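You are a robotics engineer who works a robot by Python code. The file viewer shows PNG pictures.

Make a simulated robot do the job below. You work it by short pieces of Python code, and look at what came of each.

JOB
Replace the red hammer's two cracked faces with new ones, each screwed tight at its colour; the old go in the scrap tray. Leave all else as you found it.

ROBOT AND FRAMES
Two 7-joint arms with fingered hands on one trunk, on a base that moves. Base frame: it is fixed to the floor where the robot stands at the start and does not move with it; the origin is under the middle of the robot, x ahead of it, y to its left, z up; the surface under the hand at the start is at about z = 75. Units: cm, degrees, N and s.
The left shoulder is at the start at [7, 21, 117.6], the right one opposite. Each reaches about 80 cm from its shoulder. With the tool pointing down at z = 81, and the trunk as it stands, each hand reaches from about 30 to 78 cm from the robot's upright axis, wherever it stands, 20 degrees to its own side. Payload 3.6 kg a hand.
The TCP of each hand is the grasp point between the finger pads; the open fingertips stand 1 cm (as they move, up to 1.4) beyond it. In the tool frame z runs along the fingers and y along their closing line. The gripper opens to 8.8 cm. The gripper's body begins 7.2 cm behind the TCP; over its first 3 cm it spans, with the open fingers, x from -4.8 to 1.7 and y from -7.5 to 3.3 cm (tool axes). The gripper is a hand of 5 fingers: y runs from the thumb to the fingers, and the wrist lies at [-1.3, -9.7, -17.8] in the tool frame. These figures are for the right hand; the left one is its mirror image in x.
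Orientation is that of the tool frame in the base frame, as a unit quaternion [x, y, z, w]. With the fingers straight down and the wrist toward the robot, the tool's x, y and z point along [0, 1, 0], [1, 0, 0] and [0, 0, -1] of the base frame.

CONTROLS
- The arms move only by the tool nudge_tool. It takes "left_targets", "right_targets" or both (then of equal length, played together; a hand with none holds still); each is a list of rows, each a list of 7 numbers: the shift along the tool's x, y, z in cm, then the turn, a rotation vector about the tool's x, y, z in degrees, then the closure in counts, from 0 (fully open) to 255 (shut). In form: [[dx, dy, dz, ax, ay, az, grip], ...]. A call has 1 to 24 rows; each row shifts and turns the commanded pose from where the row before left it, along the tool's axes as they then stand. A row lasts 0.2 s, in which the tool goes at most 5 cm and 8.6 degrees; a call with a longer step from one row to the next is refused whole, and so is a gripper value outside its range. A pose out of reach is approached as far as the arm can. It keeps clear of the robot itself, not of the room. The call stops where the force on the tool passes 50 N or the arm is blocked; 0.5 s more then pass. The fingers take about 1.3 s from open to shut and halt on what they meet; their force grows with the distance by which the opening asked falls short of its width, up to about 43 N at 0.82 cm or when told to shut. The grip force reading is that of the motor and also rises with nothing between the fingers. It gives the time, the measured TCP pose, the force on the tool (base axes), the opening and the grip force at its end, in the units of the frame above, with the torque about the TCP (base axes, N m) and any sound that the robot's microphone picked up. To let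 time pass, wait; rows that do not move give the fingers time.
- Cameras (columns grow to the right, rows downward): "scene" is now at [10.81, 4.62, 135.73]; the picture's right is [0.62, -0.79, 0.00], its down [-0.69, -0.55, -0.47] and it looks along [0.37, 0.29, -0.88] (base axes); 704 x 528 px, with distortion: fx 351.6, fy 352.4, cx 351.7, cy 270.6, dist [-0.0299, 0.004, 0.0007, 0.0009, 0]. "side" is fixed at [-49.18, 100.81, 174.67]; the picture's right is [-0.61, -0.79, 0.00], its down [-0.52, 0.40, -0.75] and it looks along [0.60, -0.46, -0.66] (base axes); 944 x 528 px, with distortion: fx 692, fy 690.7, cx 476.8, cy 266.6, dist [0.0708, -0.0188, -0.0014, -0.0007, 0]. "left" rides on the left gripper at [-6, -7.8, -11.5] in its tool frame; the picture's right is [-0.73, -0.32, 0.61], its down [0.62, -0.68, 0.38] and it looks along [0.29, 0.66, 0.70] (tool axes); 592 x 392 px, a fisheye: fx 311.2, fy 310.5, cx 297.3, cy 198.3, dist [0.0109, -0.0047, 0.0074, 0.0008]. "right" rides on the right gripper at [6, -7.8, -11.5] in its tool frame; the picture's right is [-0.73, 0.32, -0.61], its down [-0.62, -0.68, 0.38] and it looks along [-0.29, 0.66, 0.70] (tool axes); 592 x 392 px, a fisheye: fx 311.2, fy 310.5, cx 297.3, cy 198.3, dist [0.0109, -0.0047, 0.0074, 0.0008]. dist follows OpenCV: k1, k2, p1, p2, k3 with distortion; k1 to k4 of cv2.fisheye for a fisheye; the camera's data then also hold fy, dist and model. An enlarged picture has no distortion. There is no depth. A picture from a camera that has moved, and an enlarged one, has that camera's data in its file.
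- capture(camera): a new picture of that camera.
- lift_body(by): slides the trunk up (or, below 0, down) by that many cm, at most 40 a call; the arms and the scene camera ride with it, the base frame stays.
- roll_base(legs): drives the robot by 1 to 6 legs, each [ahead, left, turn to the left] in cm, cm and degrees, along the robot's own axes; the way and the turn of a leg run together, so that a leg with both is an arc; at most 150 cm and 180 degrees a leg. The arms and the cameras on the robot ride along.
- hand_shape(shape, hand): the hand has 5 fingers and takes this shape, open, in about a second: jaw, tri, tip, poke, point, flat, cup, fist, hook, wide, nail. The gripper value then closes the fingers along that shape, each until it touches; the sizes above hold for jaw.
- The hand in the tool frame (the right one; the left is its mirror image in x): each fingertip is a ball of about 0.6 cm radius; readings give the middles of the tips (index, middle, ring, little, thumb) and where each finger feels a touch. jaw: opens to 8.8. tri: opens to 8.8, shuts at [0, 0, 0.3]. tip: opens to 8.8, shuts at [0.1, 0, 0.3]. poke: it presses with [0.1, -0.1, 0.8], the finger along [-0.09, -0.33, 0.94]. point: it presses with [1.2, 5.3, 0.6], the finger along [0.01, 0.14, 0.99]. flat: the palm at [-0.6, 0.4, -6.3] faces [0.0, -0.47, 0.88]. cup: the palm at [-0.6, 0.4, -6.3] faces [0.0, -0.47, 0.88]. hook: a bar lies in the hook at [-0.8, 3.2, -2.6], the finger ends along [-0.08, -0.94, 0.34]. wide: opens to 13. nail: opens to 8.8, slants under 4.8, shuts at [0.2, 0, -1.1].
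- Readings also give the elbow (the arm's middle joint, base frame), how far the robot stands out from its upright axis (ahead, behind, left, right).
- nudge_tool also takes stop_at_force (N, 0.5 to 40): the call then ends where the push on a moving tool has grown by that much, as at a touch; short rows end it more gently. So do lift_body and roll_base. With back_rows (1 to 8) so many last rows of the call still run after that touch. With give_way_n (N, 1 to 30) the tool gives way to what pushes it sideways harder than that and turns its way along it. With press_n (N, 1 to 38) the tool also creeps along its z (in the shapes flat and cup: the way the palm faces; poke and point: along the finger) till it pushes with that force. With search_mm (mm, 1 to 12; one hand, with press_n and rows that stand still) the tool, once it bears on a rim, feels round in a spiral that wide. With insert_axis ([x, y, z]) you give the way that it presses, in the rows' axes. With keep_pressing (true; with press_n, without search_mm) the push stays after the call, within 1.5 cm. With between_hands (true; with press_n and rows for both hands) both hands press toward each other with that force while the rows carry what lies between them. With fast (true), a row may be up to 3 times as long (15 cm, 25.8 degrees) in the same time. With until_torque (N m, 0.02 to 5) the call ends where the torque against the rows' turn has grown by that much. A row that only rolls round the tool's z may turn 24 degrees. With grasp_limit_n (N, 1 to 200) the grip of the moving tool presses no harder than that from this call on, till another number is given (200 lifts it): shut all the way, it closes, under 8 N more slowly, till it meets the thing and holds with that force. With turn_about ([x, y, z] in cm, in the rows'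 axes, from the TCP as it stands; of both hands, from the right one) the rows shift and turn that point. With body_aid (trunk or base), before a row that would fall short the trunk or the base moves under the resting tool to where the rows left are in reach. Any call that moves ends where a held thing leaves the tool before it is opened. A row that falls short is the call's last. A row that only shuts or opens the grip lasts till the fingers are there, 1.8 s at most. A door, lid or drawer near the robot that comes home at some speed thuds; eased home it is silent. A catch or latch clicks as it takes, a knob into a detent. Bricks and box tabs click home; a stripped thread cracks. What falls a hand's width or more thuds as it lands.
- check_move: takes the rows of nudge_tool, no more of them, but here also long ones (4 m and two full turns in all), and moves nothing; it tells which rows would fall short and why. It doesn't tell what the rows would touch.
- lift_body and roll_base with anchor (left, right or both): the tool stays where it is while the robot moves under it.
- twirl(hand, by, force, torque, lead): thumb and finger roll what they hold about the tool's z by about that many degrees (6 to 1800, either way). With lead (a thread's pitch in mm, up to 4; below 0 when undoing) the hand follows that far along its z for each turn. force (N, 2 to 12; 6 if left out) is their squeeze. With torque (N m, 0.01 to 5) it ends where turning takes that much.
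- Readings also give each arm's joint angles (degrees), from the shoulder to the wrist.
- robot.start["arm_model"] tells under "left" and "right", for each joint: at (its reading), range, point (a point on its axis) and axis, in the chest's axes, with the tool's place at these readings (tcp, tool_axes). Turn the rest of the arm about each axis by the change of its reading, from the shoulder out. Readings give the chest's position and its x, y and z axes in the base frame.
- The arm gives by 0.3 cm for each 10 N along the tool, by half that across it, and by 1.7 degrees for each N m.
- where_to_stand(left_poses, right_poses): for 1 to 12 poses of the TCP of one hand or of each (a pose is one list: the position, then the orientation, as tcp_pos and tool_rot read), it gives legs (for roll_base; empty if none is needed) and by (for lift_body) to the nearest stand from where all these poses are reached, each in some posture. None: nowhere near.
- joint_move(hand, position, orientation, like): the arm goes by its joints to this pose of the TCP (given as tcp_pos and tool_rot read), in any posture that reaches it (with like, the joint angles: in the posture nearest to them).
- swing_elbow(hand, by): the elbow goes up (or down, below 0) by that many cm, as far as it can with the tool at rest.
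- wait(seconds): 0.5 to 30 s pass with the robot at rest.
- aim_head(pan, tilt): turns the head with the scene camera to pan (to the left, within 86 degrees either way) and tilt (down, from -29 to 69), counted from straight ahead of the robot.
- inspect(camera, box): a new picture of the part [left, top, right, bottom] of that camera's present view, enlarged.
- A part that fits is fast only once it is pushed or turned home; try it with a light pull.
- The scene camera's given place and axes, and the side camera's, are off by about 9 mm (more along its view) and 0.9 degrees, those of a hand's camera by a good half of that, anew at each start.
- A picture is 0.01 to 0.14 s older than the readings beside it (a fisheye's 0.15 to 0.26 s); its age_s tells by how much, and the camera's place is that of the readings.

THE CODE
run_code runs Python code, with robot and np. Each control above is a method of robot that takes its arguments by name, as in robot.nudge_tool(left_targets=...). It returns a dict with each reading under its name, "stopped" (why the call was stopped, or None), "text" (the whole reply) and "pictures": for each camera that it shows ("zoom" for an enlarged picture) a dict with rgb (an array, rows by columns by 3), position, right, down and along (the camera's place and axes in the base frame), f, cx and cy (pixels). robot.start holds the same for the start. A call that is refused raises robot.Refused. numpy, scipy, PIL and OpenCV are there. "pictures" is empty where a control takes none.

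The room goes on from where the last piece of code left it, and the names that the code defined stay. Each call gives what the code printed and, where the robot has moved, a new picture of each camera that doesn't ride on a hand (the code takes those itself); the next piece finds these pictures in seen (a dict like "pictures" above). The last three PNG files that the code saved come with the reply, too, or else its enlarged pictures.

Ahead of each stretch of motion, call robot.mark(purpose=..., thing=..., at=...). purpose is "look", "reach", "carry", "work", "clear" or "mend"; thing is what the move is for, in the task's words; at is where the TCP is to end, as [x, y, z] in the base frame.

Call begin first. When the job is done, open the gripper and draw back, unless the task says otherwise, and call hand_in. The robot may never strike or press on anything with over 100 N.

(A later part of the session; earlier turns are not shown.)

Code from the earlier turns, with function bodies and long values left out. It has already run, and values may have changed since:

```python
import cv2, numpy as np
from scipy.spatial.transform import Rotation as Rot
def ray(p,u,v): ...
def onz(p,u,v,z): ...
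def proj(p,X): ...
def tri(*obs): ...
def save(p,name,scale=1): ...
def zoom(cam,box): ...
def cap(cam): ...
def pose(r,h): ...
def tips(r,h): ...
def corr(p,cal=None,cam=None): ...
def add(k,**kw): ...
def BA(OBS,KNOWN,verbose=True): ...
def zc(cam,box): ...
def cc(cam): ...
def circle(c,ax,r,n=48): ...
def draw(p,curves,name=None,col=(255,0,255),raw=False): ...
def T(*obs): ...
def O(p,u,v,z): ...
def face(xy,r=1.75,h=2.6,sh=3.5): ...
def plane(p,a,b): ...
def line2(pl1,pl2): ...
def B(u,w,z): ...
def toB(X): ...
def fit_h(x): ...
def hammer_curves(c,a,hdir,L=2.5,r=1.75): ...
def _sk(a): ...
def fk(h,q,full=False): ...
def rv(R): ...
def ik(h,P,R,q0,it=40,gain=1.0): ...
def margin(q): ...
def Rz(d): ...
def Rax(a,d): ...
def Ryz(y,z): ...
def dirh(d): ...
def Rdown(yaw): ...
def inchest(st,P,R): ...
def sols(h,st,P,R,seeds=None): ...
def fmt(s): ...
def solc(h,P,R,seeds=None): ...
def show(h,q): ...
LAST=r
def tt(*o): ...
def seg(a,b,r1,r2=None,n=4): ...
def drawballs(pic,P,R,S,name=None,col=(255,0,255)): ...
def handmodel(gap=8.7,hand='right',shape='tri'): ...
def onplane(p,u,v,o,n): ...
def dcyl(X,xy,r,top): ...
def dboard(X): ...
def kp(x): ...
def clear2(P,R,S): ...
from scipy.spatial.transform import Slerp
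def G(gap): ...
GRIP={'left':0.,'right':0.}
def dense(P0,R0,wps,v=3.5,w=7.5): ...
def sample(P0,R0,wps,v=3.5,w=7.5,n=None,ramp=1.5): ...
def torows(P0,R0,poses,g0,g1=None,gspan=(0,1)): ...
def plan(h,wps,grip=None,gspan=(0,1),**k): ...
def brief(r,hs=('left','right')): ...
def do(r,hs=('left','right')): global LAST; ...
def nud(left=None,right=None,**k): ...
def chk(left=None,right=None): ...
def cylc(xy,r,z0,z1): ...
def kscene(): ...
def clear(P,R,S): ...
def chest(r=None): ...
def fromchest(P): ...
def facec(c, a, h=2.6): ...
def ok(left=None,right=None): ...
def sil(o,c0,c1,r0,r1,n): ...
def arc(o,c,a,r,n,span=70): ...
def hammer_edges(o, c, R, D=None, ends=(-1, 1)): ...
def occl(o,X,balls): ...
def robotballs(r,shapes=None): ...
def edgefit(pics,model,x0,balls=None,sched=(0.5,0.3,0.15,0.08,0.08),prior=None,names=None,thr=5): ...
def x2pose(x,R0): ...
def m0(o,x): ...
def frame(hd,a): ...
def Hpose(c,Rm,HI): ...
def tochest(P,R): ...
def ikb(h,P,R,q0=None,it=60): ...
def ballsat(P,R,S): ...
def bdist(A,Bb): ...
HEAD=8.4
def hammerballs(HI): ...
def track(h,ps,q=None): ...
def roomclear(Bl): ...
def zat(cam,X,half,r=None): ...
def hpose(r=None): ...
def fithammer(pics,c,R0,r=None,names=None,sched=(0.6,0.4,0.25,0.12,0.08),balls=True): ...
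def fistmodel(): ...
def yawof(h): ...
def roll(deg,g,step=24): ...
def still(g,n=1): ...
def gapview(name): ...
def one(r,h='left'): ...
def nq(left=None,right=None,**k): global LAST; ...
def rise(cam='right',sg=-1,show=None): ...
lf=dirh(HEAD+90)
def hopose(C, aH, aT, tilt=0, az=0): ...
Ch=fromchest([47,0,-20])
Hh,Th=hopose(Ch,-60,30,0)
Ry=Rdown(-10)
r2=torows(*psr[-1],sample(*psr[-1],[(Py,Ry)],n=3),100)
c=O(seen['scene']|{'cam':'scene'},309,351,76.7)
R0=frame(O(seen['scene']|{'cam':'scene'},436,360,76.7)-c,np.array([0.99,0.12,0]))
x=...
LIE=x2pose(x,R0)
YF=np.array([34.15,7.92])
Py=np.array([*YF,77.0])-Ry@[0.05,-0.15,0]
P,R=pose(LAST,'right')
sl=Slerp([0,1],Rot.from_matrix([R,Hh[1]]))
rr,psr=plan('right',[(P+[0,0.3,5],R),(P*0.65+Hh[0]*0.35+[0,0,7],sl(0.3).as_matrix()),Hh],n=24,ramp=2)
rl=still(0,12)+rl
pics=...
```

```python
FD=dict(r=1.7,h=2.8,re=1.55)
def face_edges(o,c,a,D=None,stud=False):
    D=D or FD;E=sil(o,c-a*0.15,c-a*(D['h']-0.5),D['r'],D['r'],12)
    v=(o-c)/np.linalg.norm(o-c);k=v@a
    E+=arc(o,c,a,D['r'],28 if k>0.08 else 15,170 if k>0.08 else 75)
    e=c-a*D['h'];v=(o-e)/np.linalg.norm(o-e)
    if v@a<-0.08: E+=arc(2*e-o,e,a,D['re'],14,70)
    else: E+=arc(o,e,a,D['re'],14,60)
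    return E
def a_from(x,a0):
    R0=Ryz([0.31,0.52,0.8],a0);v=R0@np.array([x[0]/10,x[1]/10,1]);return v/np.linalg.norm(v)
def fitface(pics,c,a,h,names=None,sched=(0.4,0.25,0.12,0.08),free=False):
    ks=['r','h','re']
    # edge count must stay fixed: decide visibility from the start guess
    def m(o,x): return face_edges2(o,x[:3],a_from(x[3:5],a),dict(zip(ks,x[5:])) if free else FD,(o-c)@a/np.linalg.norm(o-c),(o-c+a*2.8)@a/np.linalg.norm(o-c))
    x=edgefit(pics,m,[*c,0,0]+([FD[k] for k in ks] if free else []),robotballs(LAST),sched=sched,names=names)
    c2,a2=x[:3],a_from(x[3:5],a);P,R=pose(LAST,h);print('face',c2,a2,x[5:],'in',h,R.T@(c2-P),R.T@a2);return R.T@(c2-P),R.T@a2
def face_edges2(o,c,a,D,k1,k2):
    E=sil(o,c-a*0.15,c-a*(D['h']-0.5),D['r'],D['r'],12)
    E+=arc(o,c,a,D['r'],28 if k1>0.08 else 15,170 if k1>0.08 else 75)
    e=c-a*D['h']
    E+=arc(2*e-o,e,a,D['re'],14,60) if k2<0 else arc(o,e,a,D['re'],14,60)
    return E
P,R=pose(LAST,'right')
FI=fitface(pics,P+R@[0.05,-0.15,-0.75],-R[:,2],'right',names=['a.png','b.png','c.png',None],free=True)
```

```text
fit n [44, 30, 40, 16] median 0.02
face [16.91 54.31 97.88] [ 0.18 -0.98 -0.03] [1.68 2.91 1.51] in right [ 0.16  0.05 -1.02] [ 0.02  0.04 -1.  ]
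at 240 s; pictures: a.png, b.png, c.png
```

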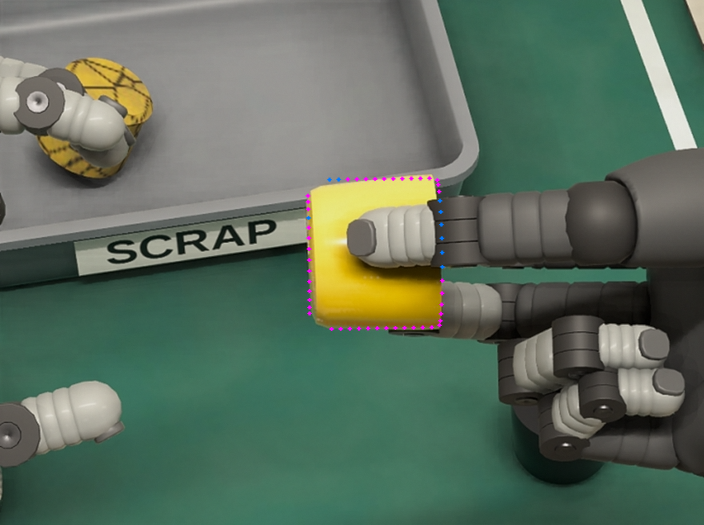

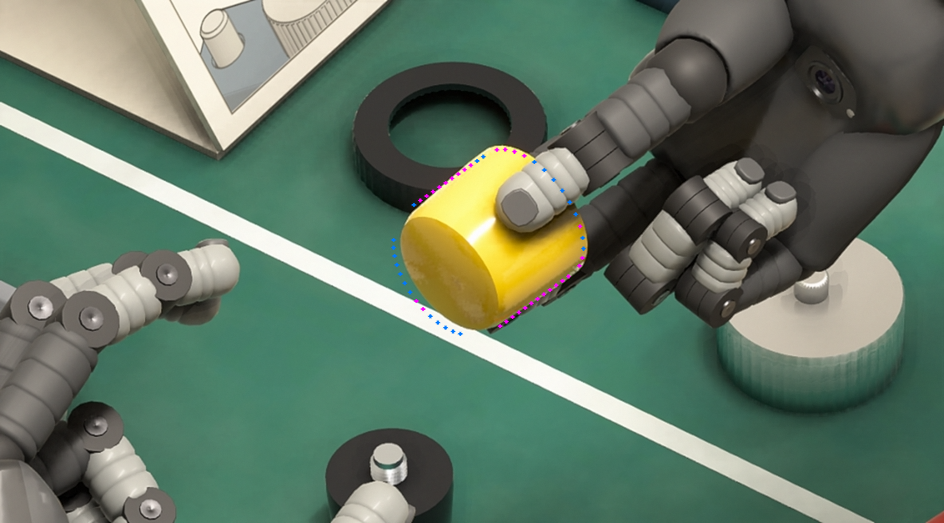

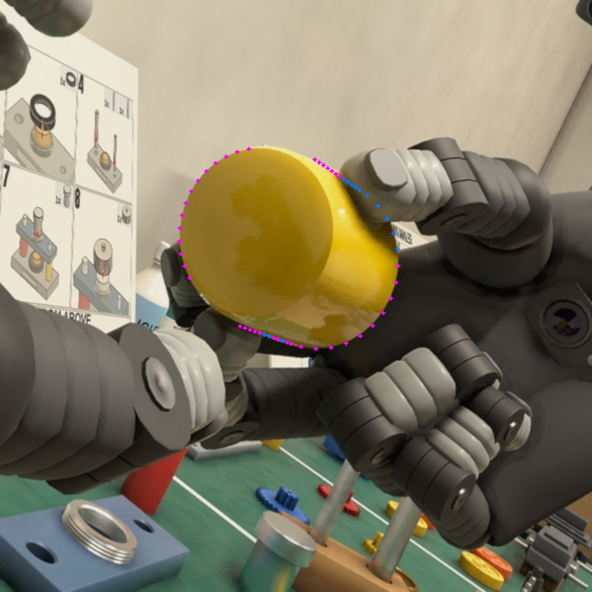

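```python
FD.update(r=1.68,h=2.82,re=1.5)
def Ttake(FI):
    P,R=pose(LAST,'right');c=P+R@FI[0];a=R@FI[1]
    Rt=Ryz(Th[1][:,1],a);return c-a*1.95-Rt@[0,-0.15,0],Rt
FI=(np.array([0.13,0.0,-0.97]),np.array([0.015,0.03,-1])/np.linalg.norm([0.015,0.03,-1]))
Pt,Rt=Ttake(FI);print(Pt,Th[0])
print('clear',bdist(ballsat(Pt,Rt,handmodel(5,'left','tri')),ballsat(*pose(LAST,'right'),handmodel(2.7))),bdist(ballsat(Pt,Rt,handmodel(2.7,'left','tri')),ballsat(*pose(LAST,'right'),handmodel(5))))
rl,psl=plan('left',[(Pt-Rt[:,2]*2.5,Rt),(Pt,Rt)],v=1.4)
if ok(left=rl):
    robot.mark(purpose='reach',thing='new yellow face',at=list(map(float,Pt)))
    r=nud(left=rl);print(r['right_force'])
    P,R=pose(LAST,'right');Pl,Rl=pose(LAST,'left');print('face in left',Rl.T@(P+R@FI[0]-Pl),Rl.T@R@FI[1])
    save(zat('scene',Ch,6),'a.png');save(zat('left',Ch,4.5),'b.png')
```

```text
[16.64 56.29 98.02] [16.45 56.68 97.54]
clear 1.6488419117351008 1.5943668590932298
t 241.4 stopped: None
  left [16.63, 56.4, 98.07] F [-0.2, -0.5, -0.1] T [0.03, 0.0, 0.0] gap 5.16 gf 0.0 q [65.3, 45.7, -107.0, 105.9, 79.9, 45.3, 46.9] el [-8.49, 93.75, 107.16]
   > right_touch: [[0.76, 1.49, 0.33], [-0.61, 1.48, 0.26], -, -, [0.04, -1.75, 0.22]]
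   > left joints allow a turn about the tool's z of: [80.0, -190.0]
   > robot x, y, heading: [-30.27, 49.03, 8.5]
[0.3, -0.7, -0.5]
face in left [ 0.05 -0.16  2.1 ] [0.01 0.   1.  ]
at 241 s; pictures: scene, side, a.png, b.png
```

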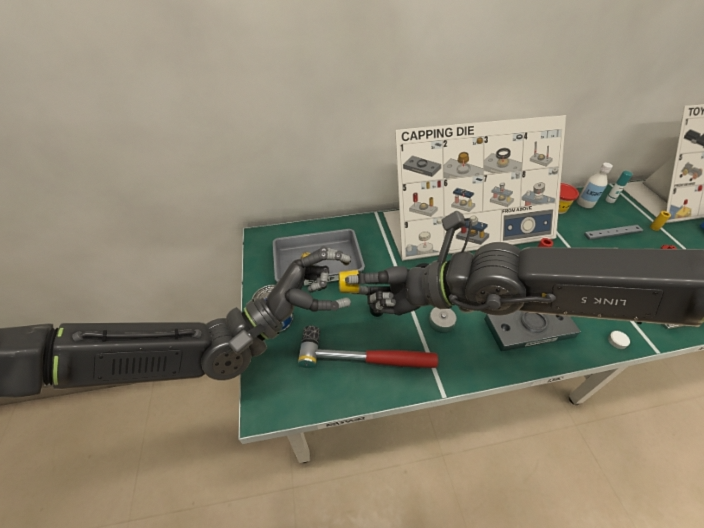

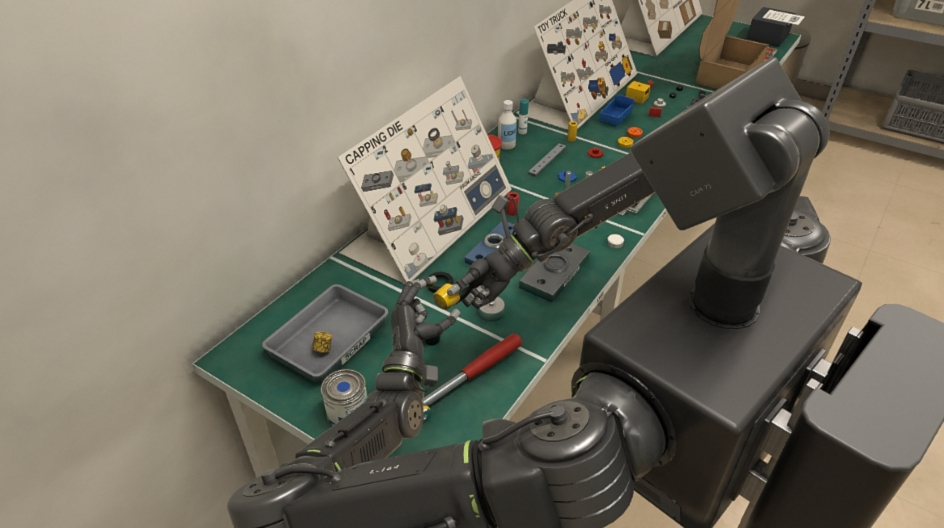

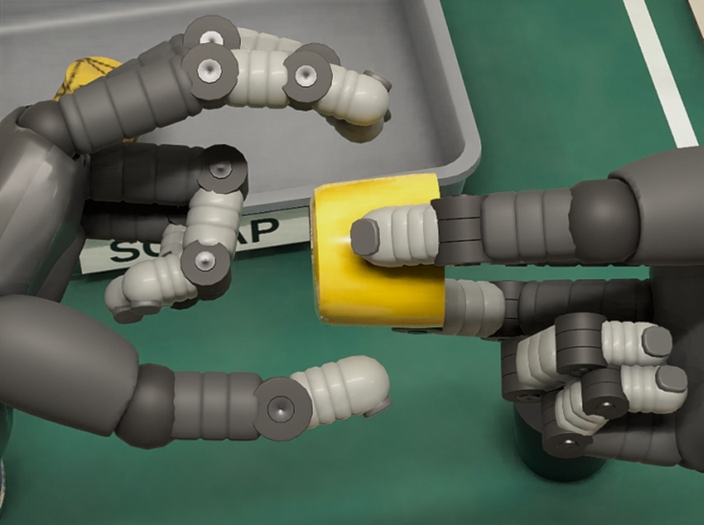

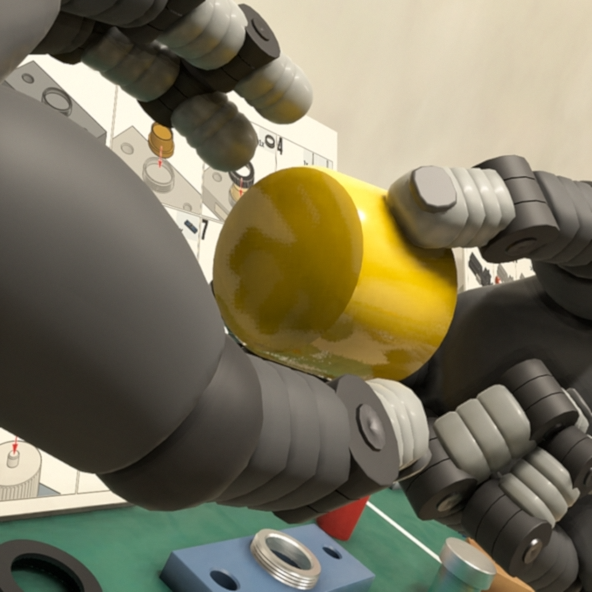

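```python
robot.mark(purpose='carry',thing='new yellow face',at=LAST['left_tcp_pos'])
r=nud(left=still(255),grasp_limit_n=12);brief(r,['right'])
tch=r.get('left_touch');print(tch)
if tch and tch[0] is not None and tch[4] is not None:
    robot.mark(purpose='clear',thing='new yellow face',at=LAST['right_tcp_pos'])
    r=nud(right=still(G(5.2)));print(r.get('left_touch'),r['left_finger_force'])
    P,R=pose(LAST,'left')
    pics=[zat('scene',Ch,6),zat('side',Ch,6),zat('left',Ch,5),zat('right',Ch,4)]
    FT=fitface(pics,P+R@[0.05,-0.16,2.05],R[:,2],'left',names=['a.png','b.png',None,'c.png'])
```

```text
t 243.0 stopped: None
  left [16.48, 56.32, 98.12] F [0.5, 0.2, -0.3] T [0.02, -0.01, 0.01] gap 2.65 gf 8.7 q [65.2, 45.8, -107.0, 106.0, 80.1, 45.3, 46.7] el [-8.65, 93.83, 107.08]
   > left_mean force: [0.35, 0.11, -0.13]
   > left_touch: [[-0.52, 1.31, 0.4], [0.56, 1.25, 0.42], -, -, [0.02, -1.79, 0.24]]
   > right_mean force: [-0.34, -0.02, -0.18]
   > right_touch: [[0.76, 1.57, 0.32], [-0.6, 1.55, 0.31], -, -, [-0.09, -1.74, 0.19]]
   > left joints allow a turn about the tool's z of: [80.0, -190.0]
   > robot x, y, heading: [-30.27, 49.03, 8.5]
t 243.0 stopped: None
  right [16.59, 55.27, 97.85] F [-0.9, -0.2, 0.2] T [-0.01, -0.01, -0.01] gap 2.5 gf 11.9 q [86.4, 51.0, -109.1, 117.3, -100.2, 12.9, -38.4] el [4.05, 10.7, 115.69]
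   > left_mean force: [0.35, 0.11, -0.13]
   > left_touch: [[-0.52, 1.31, 0.4], [0.56, 1.25, 0.42], -, -, [0.02, -1.79, 0.24]]
   > right_mean force: [-0.34, -0.02, -0.18]
   > right_touch: [[0.76, 1.57, 0.32], [-0.6, 1.55, 0.31], -, -, [-0.09, -1.74, 0.19]]
   > left joints allow a turn about the tool's z of: [80.0, -190.0]
   > robot x, y, heading: [-30.27, 49.03, 8.5]
[[-0.52, 1.31, 0.4], [0.56, 1.25, 0.42], None, None, [0.02, -1.79, 0.24]]
t 244.9 stopped: None
  right [16.6, 55.27, 97.84] F [0.4, 1.1, -0.1] T [0.01, -0.01, -0.01] gap 5.25 gf 0.0 q [86.4, 51.0, -109.1, 117.3, -100.2, 12.9, -38.5] el [4.05, 10.7, 115.69]
   > left_mean force: [0.17, -0.1, 0.17]
   > left_touch: [[-0.47, 1.33, 0.28], [0.58, 1.25, 0.38], -, -, [-0.02, -1.81, 0.29]]
   > right_mean force: [-0.08, 0.08, -0.2]
   > right joints allow a turn about the tool's z of: [0.0, 0.0]
   > robot x, y, heading: [-30.27, 49.03, 8.5]
[[-0.47, 1.33, 0.28], [0.58, 1.25, 0.38], None, None, [-0.02, -1.81, 0.29]] 11.1
fit n [28, 24, 29, 29] median 0.017
face [16.83 54.21 97.83] [ 0.19 -0.98  0.02] [] in left [ 0.23 -0.11  2.15] [-0.02  0.04  1.  ]
at 245 s; pictures: scene, side, a.png, b.png, c.png
```

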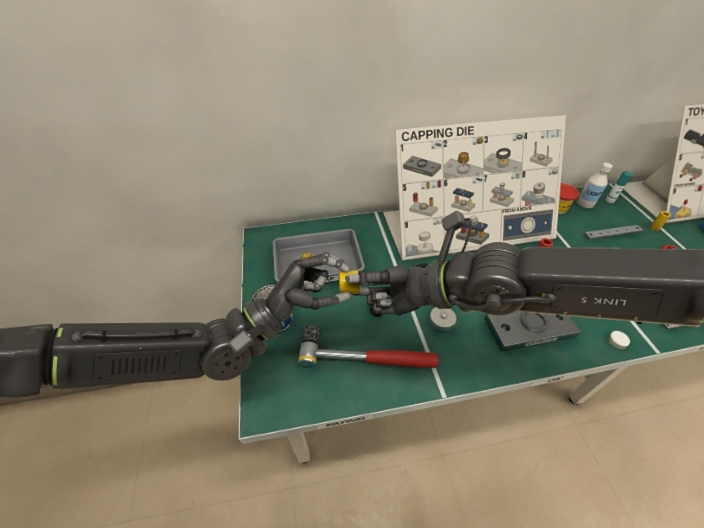

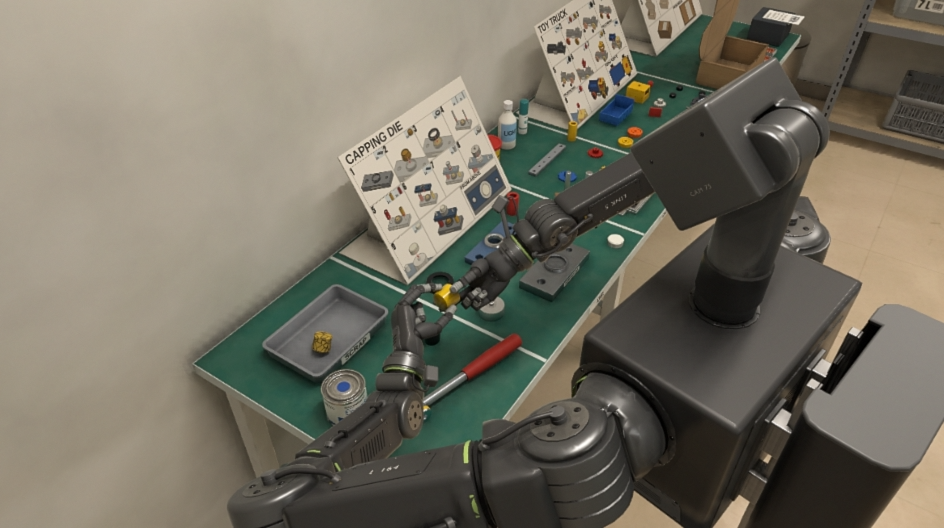

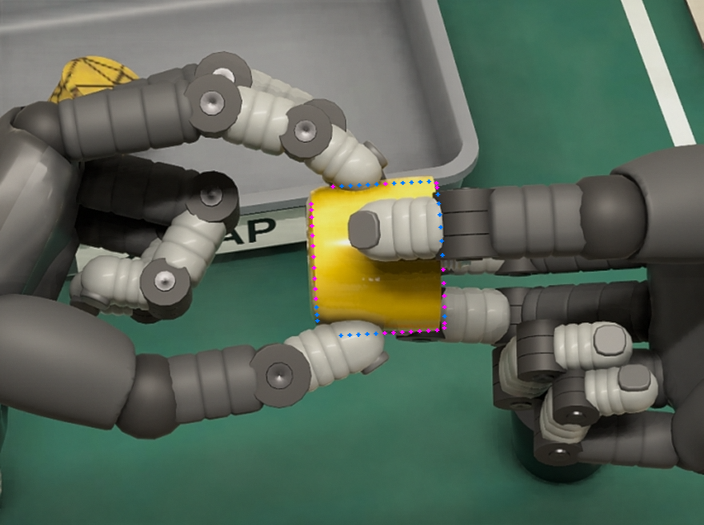

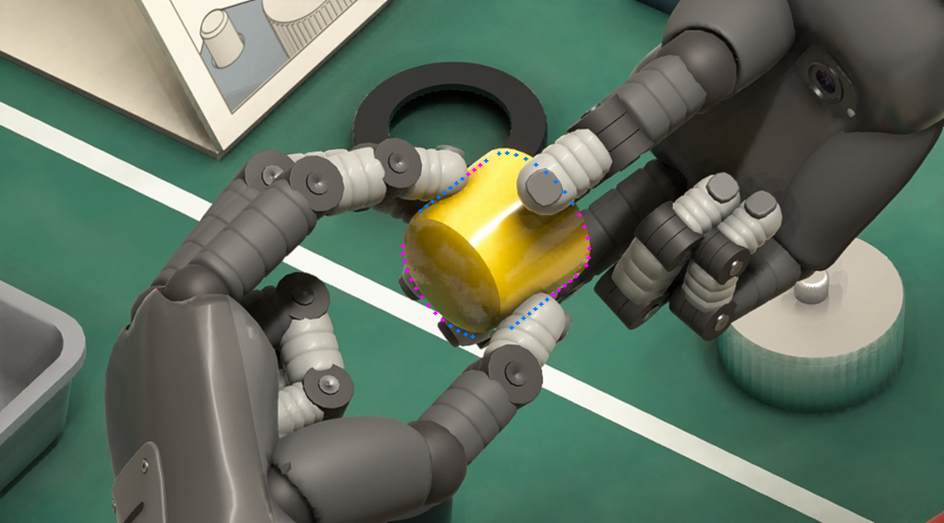

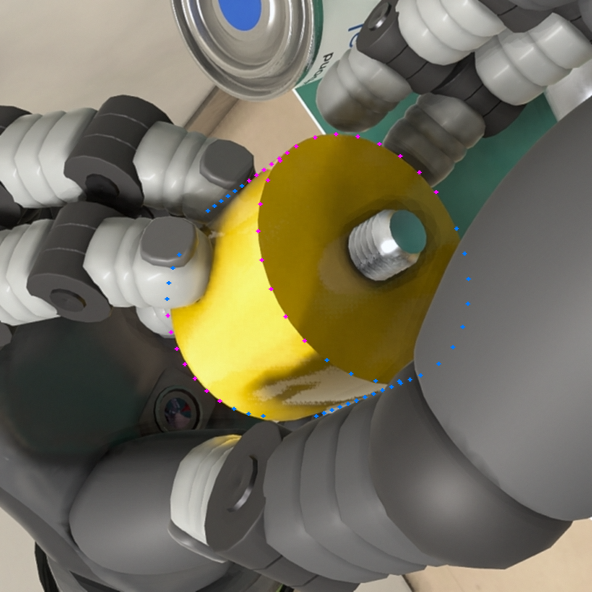

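```python
def grasp_of(L,t=12.6,z=76.78):
    c,Rm=L;hd=Rm[:,0]*[1,1,0];hd/=np.linalg.norm(hd);ha=np.cross([0,0,1],hd)
    g=c+hd*t+ha*0.1;g[2]=z;return g,Rax(ha,6)@Ryz(ha,[0,0,-1])
Gh,Rh=grasp_of(LIE)
P,R=pose(LAST,'right');sl=Slerp([0,1],Rot.from_matrix([R,Rh]))
rr,psr=plan('right',[(P-R[:,2]*5,R),((P-R[:,2]*7)*0.5+(Gh+[0,-1,7])*0.5+[0,-1,1.5],sl(0.55).as_matrix()),(Gh+[0,0,6],Rh)],n=20,ramp=2)
Pl,Rl=pose(LAST,'left');Tw2=(B(9,15,97),Rdown(HEAD-55))
rl,psl=plan('left',[(Pl-Rl[:,2]*3,Rl),Tw2],n=18,ramp=2);rl=still(255,2)+rl;psl=[(Pl,Rl)]*2+psl
Tf=np.vstack([handmodel(2.7,'left','tri'),[[0,0,0.7,2.1],[0,0,2.4,0.6]]])
print([round(float(bdist(ballsat(*a,handmodel(5.2)),ballsat(*b,Tf))),1) for a,b in zip(psr,psl)])
print(np.linalg.norm(np.array(rr)[:,3:6],axis=1).max(),np.linalg.norm(np.array(rl)[:,3:6],axis=1).max())
r2=torows(*psr[-1],sample(*psr[-1],[(Gh,Rh)],n=4),100)
print(ok(left=rl+still(255,4),right=rr+r2))
```

```text
[0.4, 1.5, 4.3, 6.6, 9.6, 11.8, 13.1, 14.1, 14.9, 15.5, 16.1, 16.6, 17.1, 17.5, 16.2, 14.7, 13.5, 12.5, 11.9, 11.7]
6.069339381268672 6.38304094442366
True
at 245 s; pictures: scene, side
```

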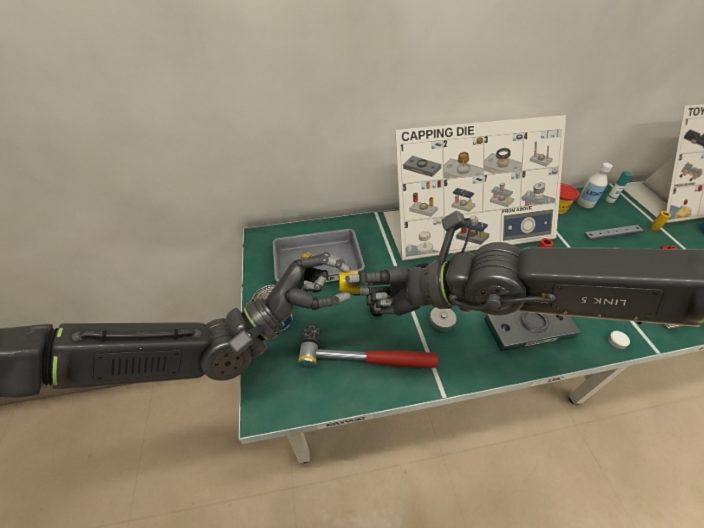

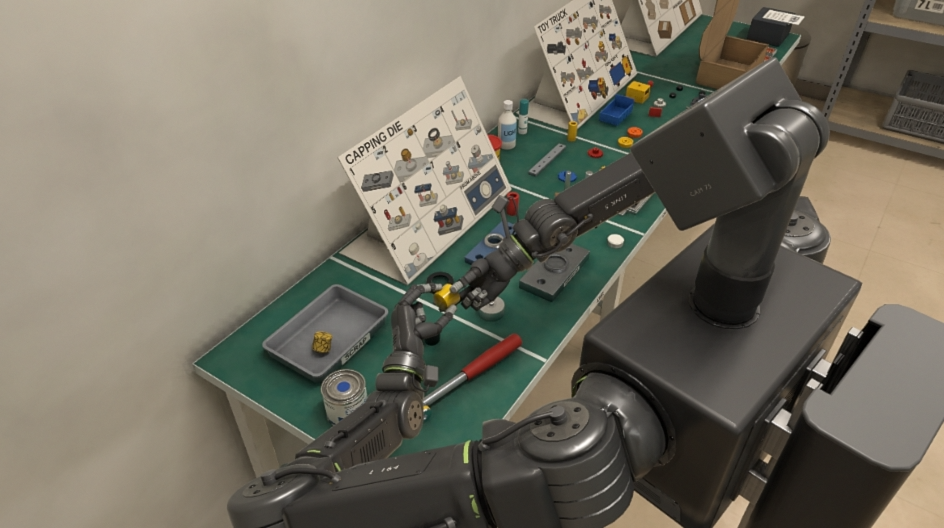

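```python
robot.mark(purpose='reach',thing='red hammer',at=list(map(float,Gh)))
r=nud(left=rl,right=rr)
do(robot.hand_shape(shape='jaw',hand='right'),['right']);GRIP['right']=0
pics=[zat('scene',B(25,11,76.7),13),zat('side',B(22,11,76.7),9),zc('right',[0,100,440,392]),zat('left',B(20,12,76.7),12)]
x=edgefit(pics,lambda o,x:hammer_edges(o,*x2pose(x,LIE[1])),[*LIE[0],0,0,0],robotballs(LAST),sched=(0.25,0.12,0.08),names=[None,None,'a.png','b.png'])
L2=x2pose(x,LIE[1]);print(L2[0],L2[1].T,L2[0]+L2[1][:,0]*13.3,LIE[0]+LIE[1][:,0]*13.3)
```

```text
t 250.1 stopped: None
  left [15.1, 69.14, 96.93] F [0.0, 0.6, -0.3] T [-0.06, -0.02, 0.0] gap 2.29 gf 11.8 q [130.0, 41.4, -148.1, 116.3, -63.5, 15.1, 171.7] el [-9.51, 93.33, 131.29]
  right [16.25, 50.88, 82.65] F [0.3, -0.5, -0.3] T [0.03, 0.0, 0.02] gap 5.29 gf 0.0 q [89.2, 25.9, -124.4, 116.5, -149.3, 68.1, -58.6] el [9.59, 22.2, 115.39]
   > left_touch: [[-0.66, 1.31, 0.29], [0.57, 1.37, 0.4], -, -, [0.08, -1.77, 0.34]]
   > left joints allow a turn about the tool's z of: [100.0, 0.0]
   > right joints allow a turn about the tool's z of: [360.0, -90.0]
   > robot x, y, heading: [-30.27, 49.03, 8.5]
t 251.0 stopped: None
  right [16.26, 50.87, 82.64] F [-1.0, -0.4, -0.5] T [-0.02, 0.06, 0.03] gap 8.17 gf 0.1 q [89.2, 25.9, -124.4, 116.5, -149.3, 68.1, -58.6] el [9.59, 22.2, 115.39]
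   > left_touch: [[-0.62, 1.3, 0.3], [0.57, 1.35, 0.39], -, -, [0.04, -1.87, 0.35]]
   > robot x, y, heading: [-30.27, 49.03, 8.5]
fit n [80, 16, 106, 70] median 0.034
[15.59 63.62 76.32] [[ 0.05 -1.    0.03]
 [ 1.    0.05  0.02]
 [-0.02  0.03  1.  ]] [16.27 50.34 76.72] [16.17 50.34 76.87]
at 251 s; pictures: scene, side, a.png, b.png
```

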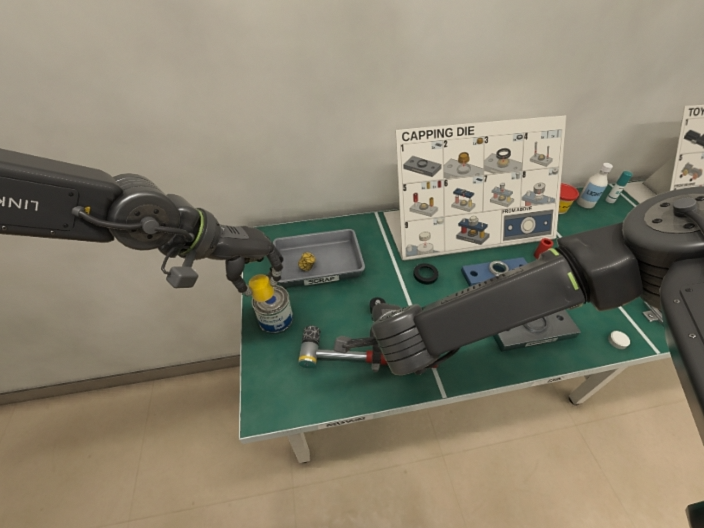

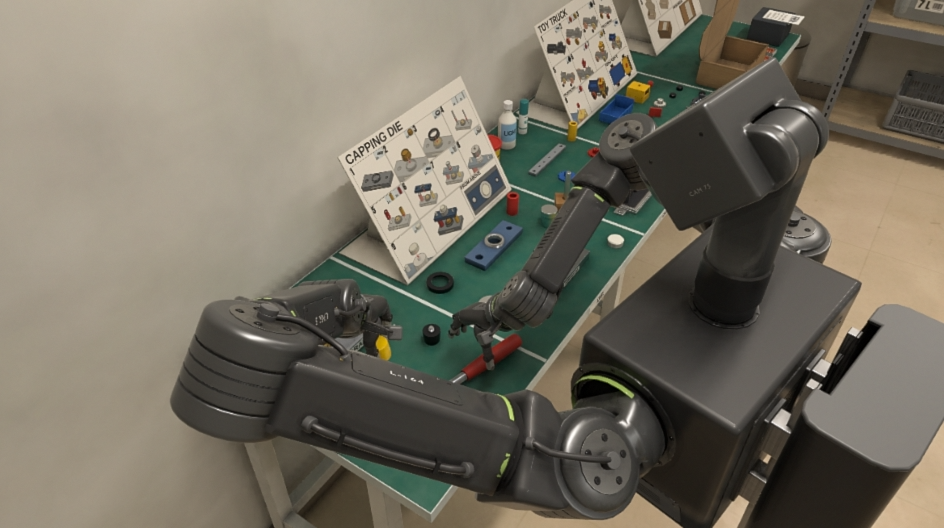

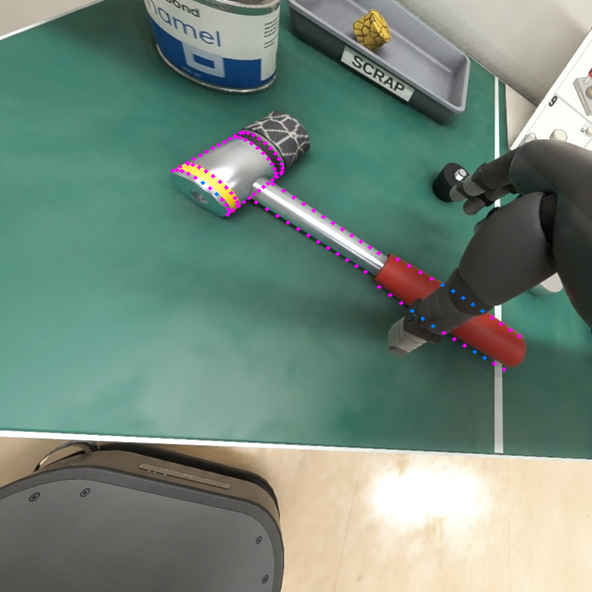

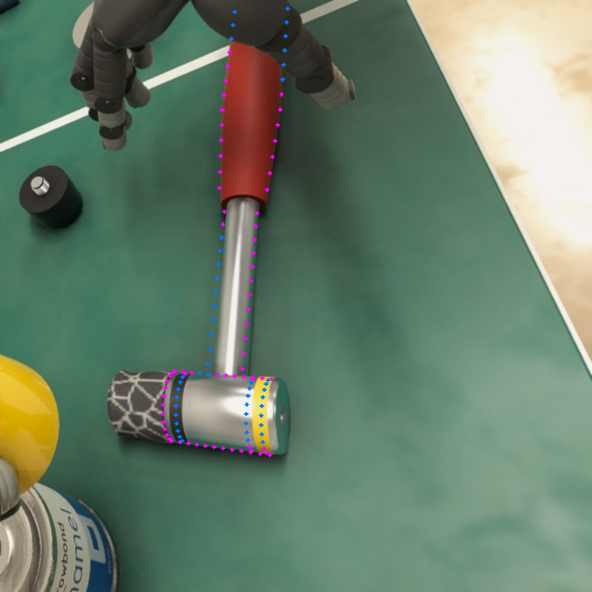

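```python
Gh,Rh=grasp_of(LIE,z=76.83)
robot.mark(purpose='reach',thing='red hammer',at=list(map(float,Gh)))
rr,psr=plan('right',[(Gh,Rh)],grip=G(4.4),gspan=(0,0.7),n=6)
if ok(right=rr):
    r=nud(right=rr);print(Gh,tips(r,'right'))
    r=nud(right=still(255)+still(255),grasp_limit_n=20);print(r['right_fingertips'])
    save(zc('right',[0,100,440,392]),'a.png');save(zat('left',Gh,7),'b.png')
```

```text
t 253.1 stopped: None
  right [16.11, 50.99, 77.05] F [-0.4, -0.1, -0.9] T [0.01, 0.03, 0.04] gap 4.29 gf 0.0 q [82.5, 22.4, -127.4, 108.6, -154.9, 64.6, -55.6] el [9.46, 23.71, 112.12]
   > left_touch: [[-0.5, 1.26, 0.28], [0.58, 1.31, 0.43], -, -, [-0.02, -1.81, 0.25]]
   > right joints allow a turn about the tool's z of: [360.0, -20.0]
   > robot x, y, heading: [-30.27, 49.02, 8.5]
[16.23 51.05 76.83] [[18.77 51.68 76.67]
 [18.99 50.33 76.61]
 [19.16 48.91 76.65]
 [19.38 47.5  77.66]
 [13.32 50.8  76.75]]
t 255.0 stopped: None
  right [16.13, 51.0, 77.05] F [1.1, 1.7, 0.6] T [-0.03, -0.01, 0.16] gap 1.57 gf 20.1 q [82.5, 22.5, -127.4, 108.6, -154.9, 64.4, -55.8] el [9.46, 23.71, 112.12]
   > left_mean force: [-0.11, -0.19, -0.28]
   > left_touch: [[-0.48, 1.23, 0.35], [0.62, 1.31, 0.5], -, -, [0.05, -1.8, 0.29]]
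   > right_mean force: [0.55, 0.06, 0.44]
   > right_touch: [[0.45, 1.01, 0.41], [-0.92, 1.08, 0.31], [-2.37, 1.16, 0.08], [-3.86, 0.86, -0.62], [-0.05, -1.27, 0.25]]
   > right joints allow a turn about the tool's z of: [360.0, -20.0]
   > robot x, y, heading: [-30.27, 49.03, 8.5]
[[0.33, 1.3, 0.27], [-0.87, 1.48, 0.31], [-2.29, 1.58, 0.03], [-3.58, 1.0, -1.06], [-0.02, -1.58, 0.21]]
at 255 s; pictures: scene, side, a.png, b.png
```

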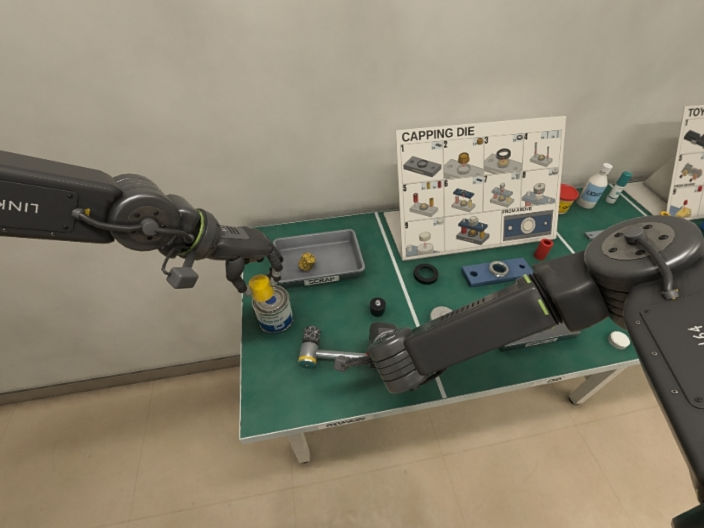

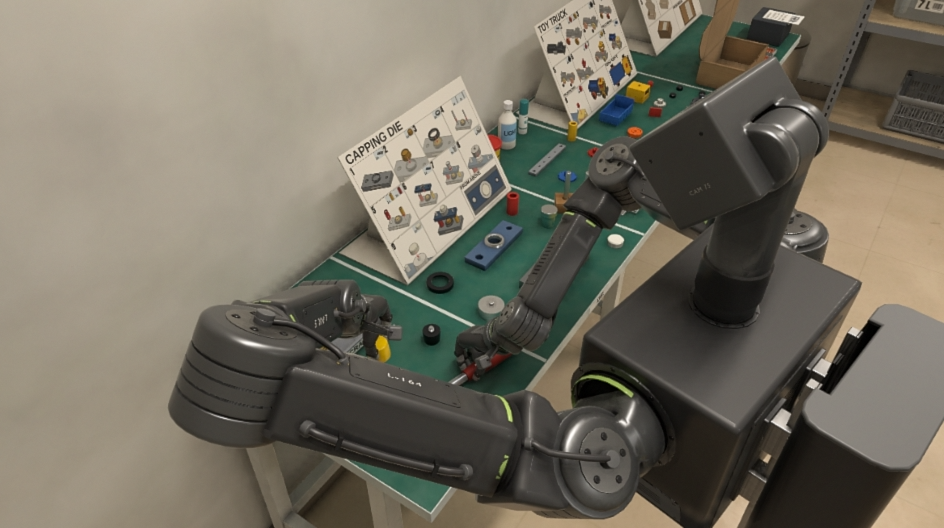

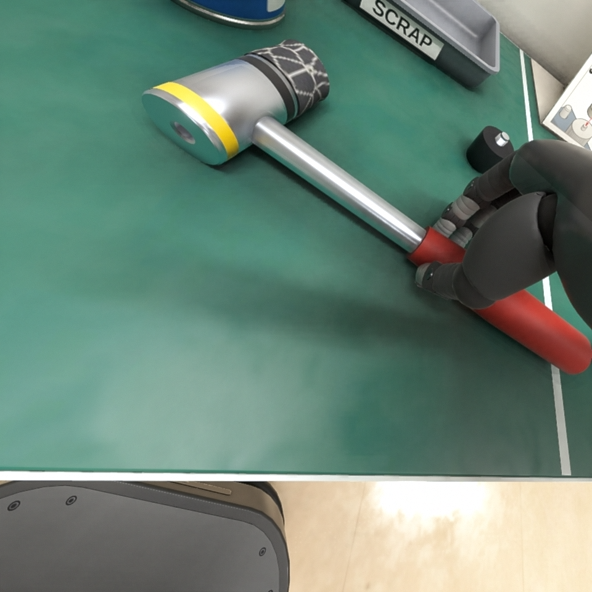

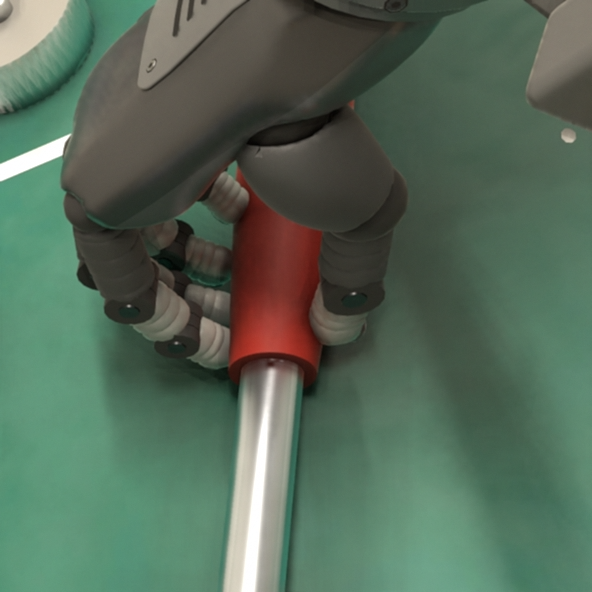

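```python
P,R=pose(LAST,'right');HI=(R.T@(LIE[0]-P),R.T@LIE[1]);print(HI[0],HI[1].T)
robot.mark(purpose='carry',thing='red hammer',at=list(map(float,P+[0,0,3])))
rr=torows(P,R,[(P+[0,0,d],R) for d in(0.1,0.5,1.2,2.0,2.7,3,3,3)],255)
r=nud(right=rr,grasp_limit_n=28);print(r['right_fingertips'])
c,Rm=hpose()
pics=[zat('scene',c+Rm[:,0]*8,13),zat('side',c+Rm[:,0]*6,9),zc('right',[0,100,440,392]),zat('left',c+Rm[:,0]*6,12)]
HI=fithammer(pics[:3],c,Rm,names=['a.png',None,'b.png'],sched=(0.8,0.5,0.25,0.12,0.08));save(pics[3],'c.png')
```

```text
[12.53  0.06  1.67] [[-0.99 -0.   -0.12]
 [-0.01  1.    0.01]
 [ 0.12  0.01 -0.99]]
t 256.8 stopped: stopped in row 7 (right hand): the held thing left the tool; the commanded pose is now the measured one
  right [16.16, 51.12, 79.66] F [0.1, 0.3, -0.1] T [0.0, -0.03, -0.04] gap 0.0 gf 8.8 q [86.0, 23.9, -126.1, 112.6, -151.7, 66.2, -57.0] el [9.83, 23.23, 113.94]
   > left_touch: [[-0.41, 1.21, 0.3], [0.68, 1.21, 0.44], -, -, [0.06, -1.8, 0.28]]
   > right joints allow a turn about the tool's z of: [360.0, -90.0]
   > robot x, y, heading: [-30.27, 49.03, 8.5]
   > stopped in row 7 (right hand): the held thing left the tool; the commanded pose is now the measured one
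[[0.47, 0.36, 0.4], [-0.92, 0.55, 0.41], [-2.28, 0.98, -0.06], [-3.59, 0.53, -0.96], [0.06, -0.59, 0.35]]
fit n [40, 1, 48] median 0.045
head [14.8  63.24 79.76] axis [0.98 0.17 0.11] handle [ 0.17 -0.98 -0.05]
in hand [12.13 -0.6   1.12] axis [ 0.12  0.99 -0.11] handle [-0.99  0.11 -0.05]
at 257 s; pictures: scene, side, a.png, b.png, c.png
```

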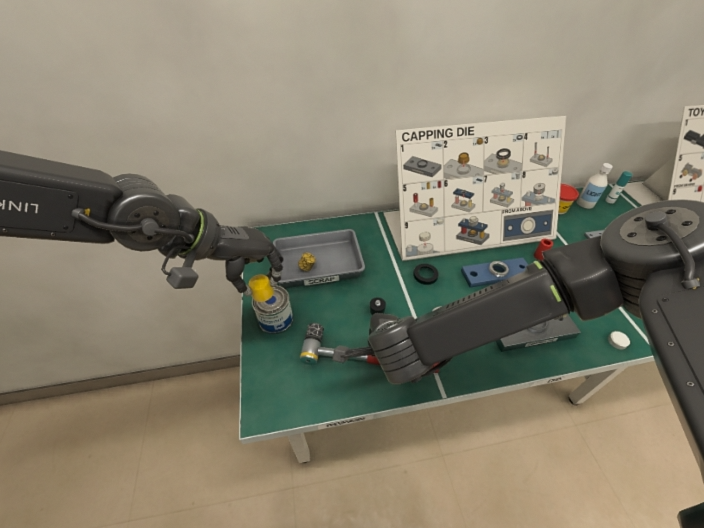

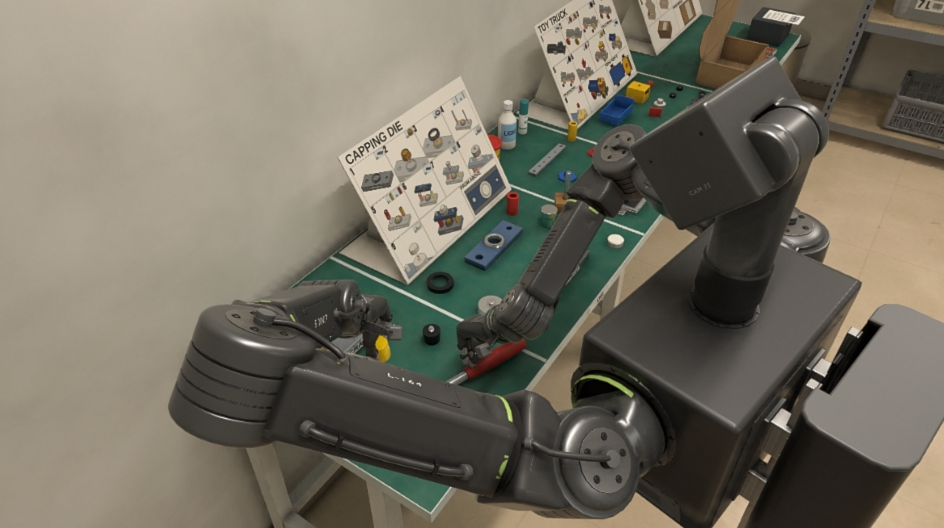

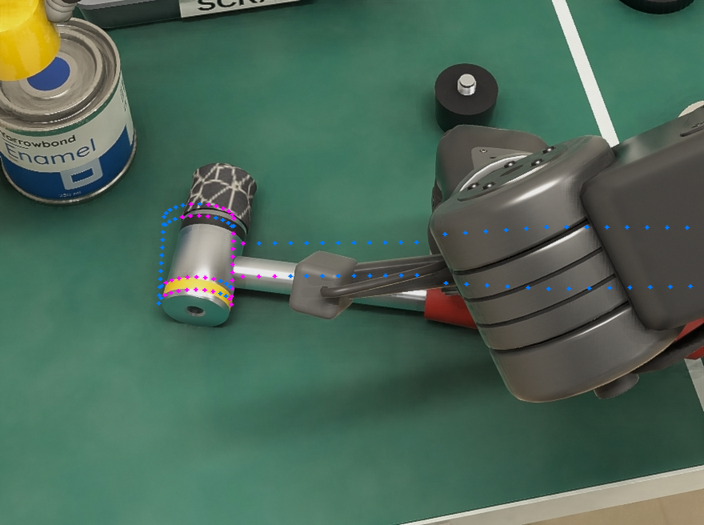

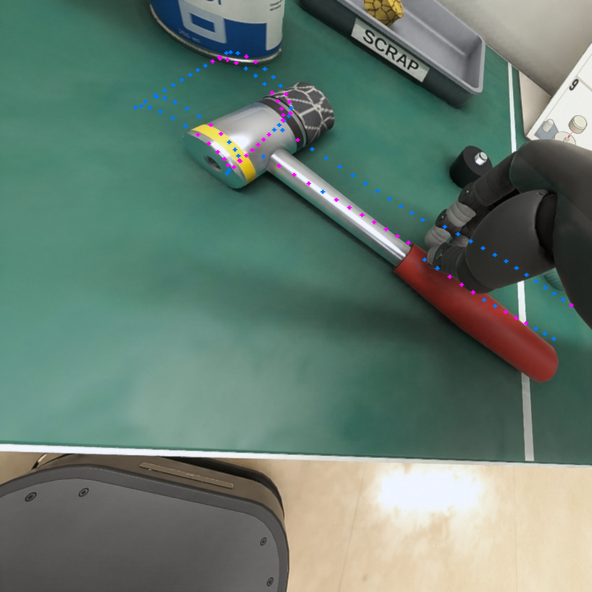

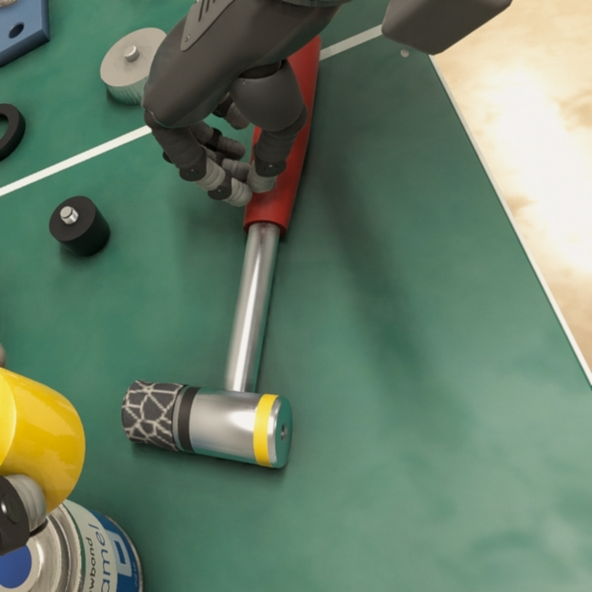

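```python
c=O(pics[0],205,262,76.7);R0=frame(O(pics[0],428,304,76.65)-c,np.array([1,0,0.]))
x=edgefit(pics,lambda o,x:hammer_edges(o,*x2pose(x,R0)),[*c,0,0,0],robotballs(LAST),sched=(0.6,0.4,0.25,0.12,0.08),names=['a.png',None,'b.png','c.png'])
LIE=x2pose(x,R0);print(LIE[0],LIE[1].T,LIE[0]+LIE[1][:,0]*13.3)
```

```text
fit n [66, 8, 103, 96] median 0.046
[16.22 63.4  76.49] [[-0.01 -1.    0.03]
 [ 1.   -0.01  0.07]
 [-0.07  0.03  1.  ]] [16.04 50.11 76.87]
at 257 s; pictures: a.png, b.png, c.png
```

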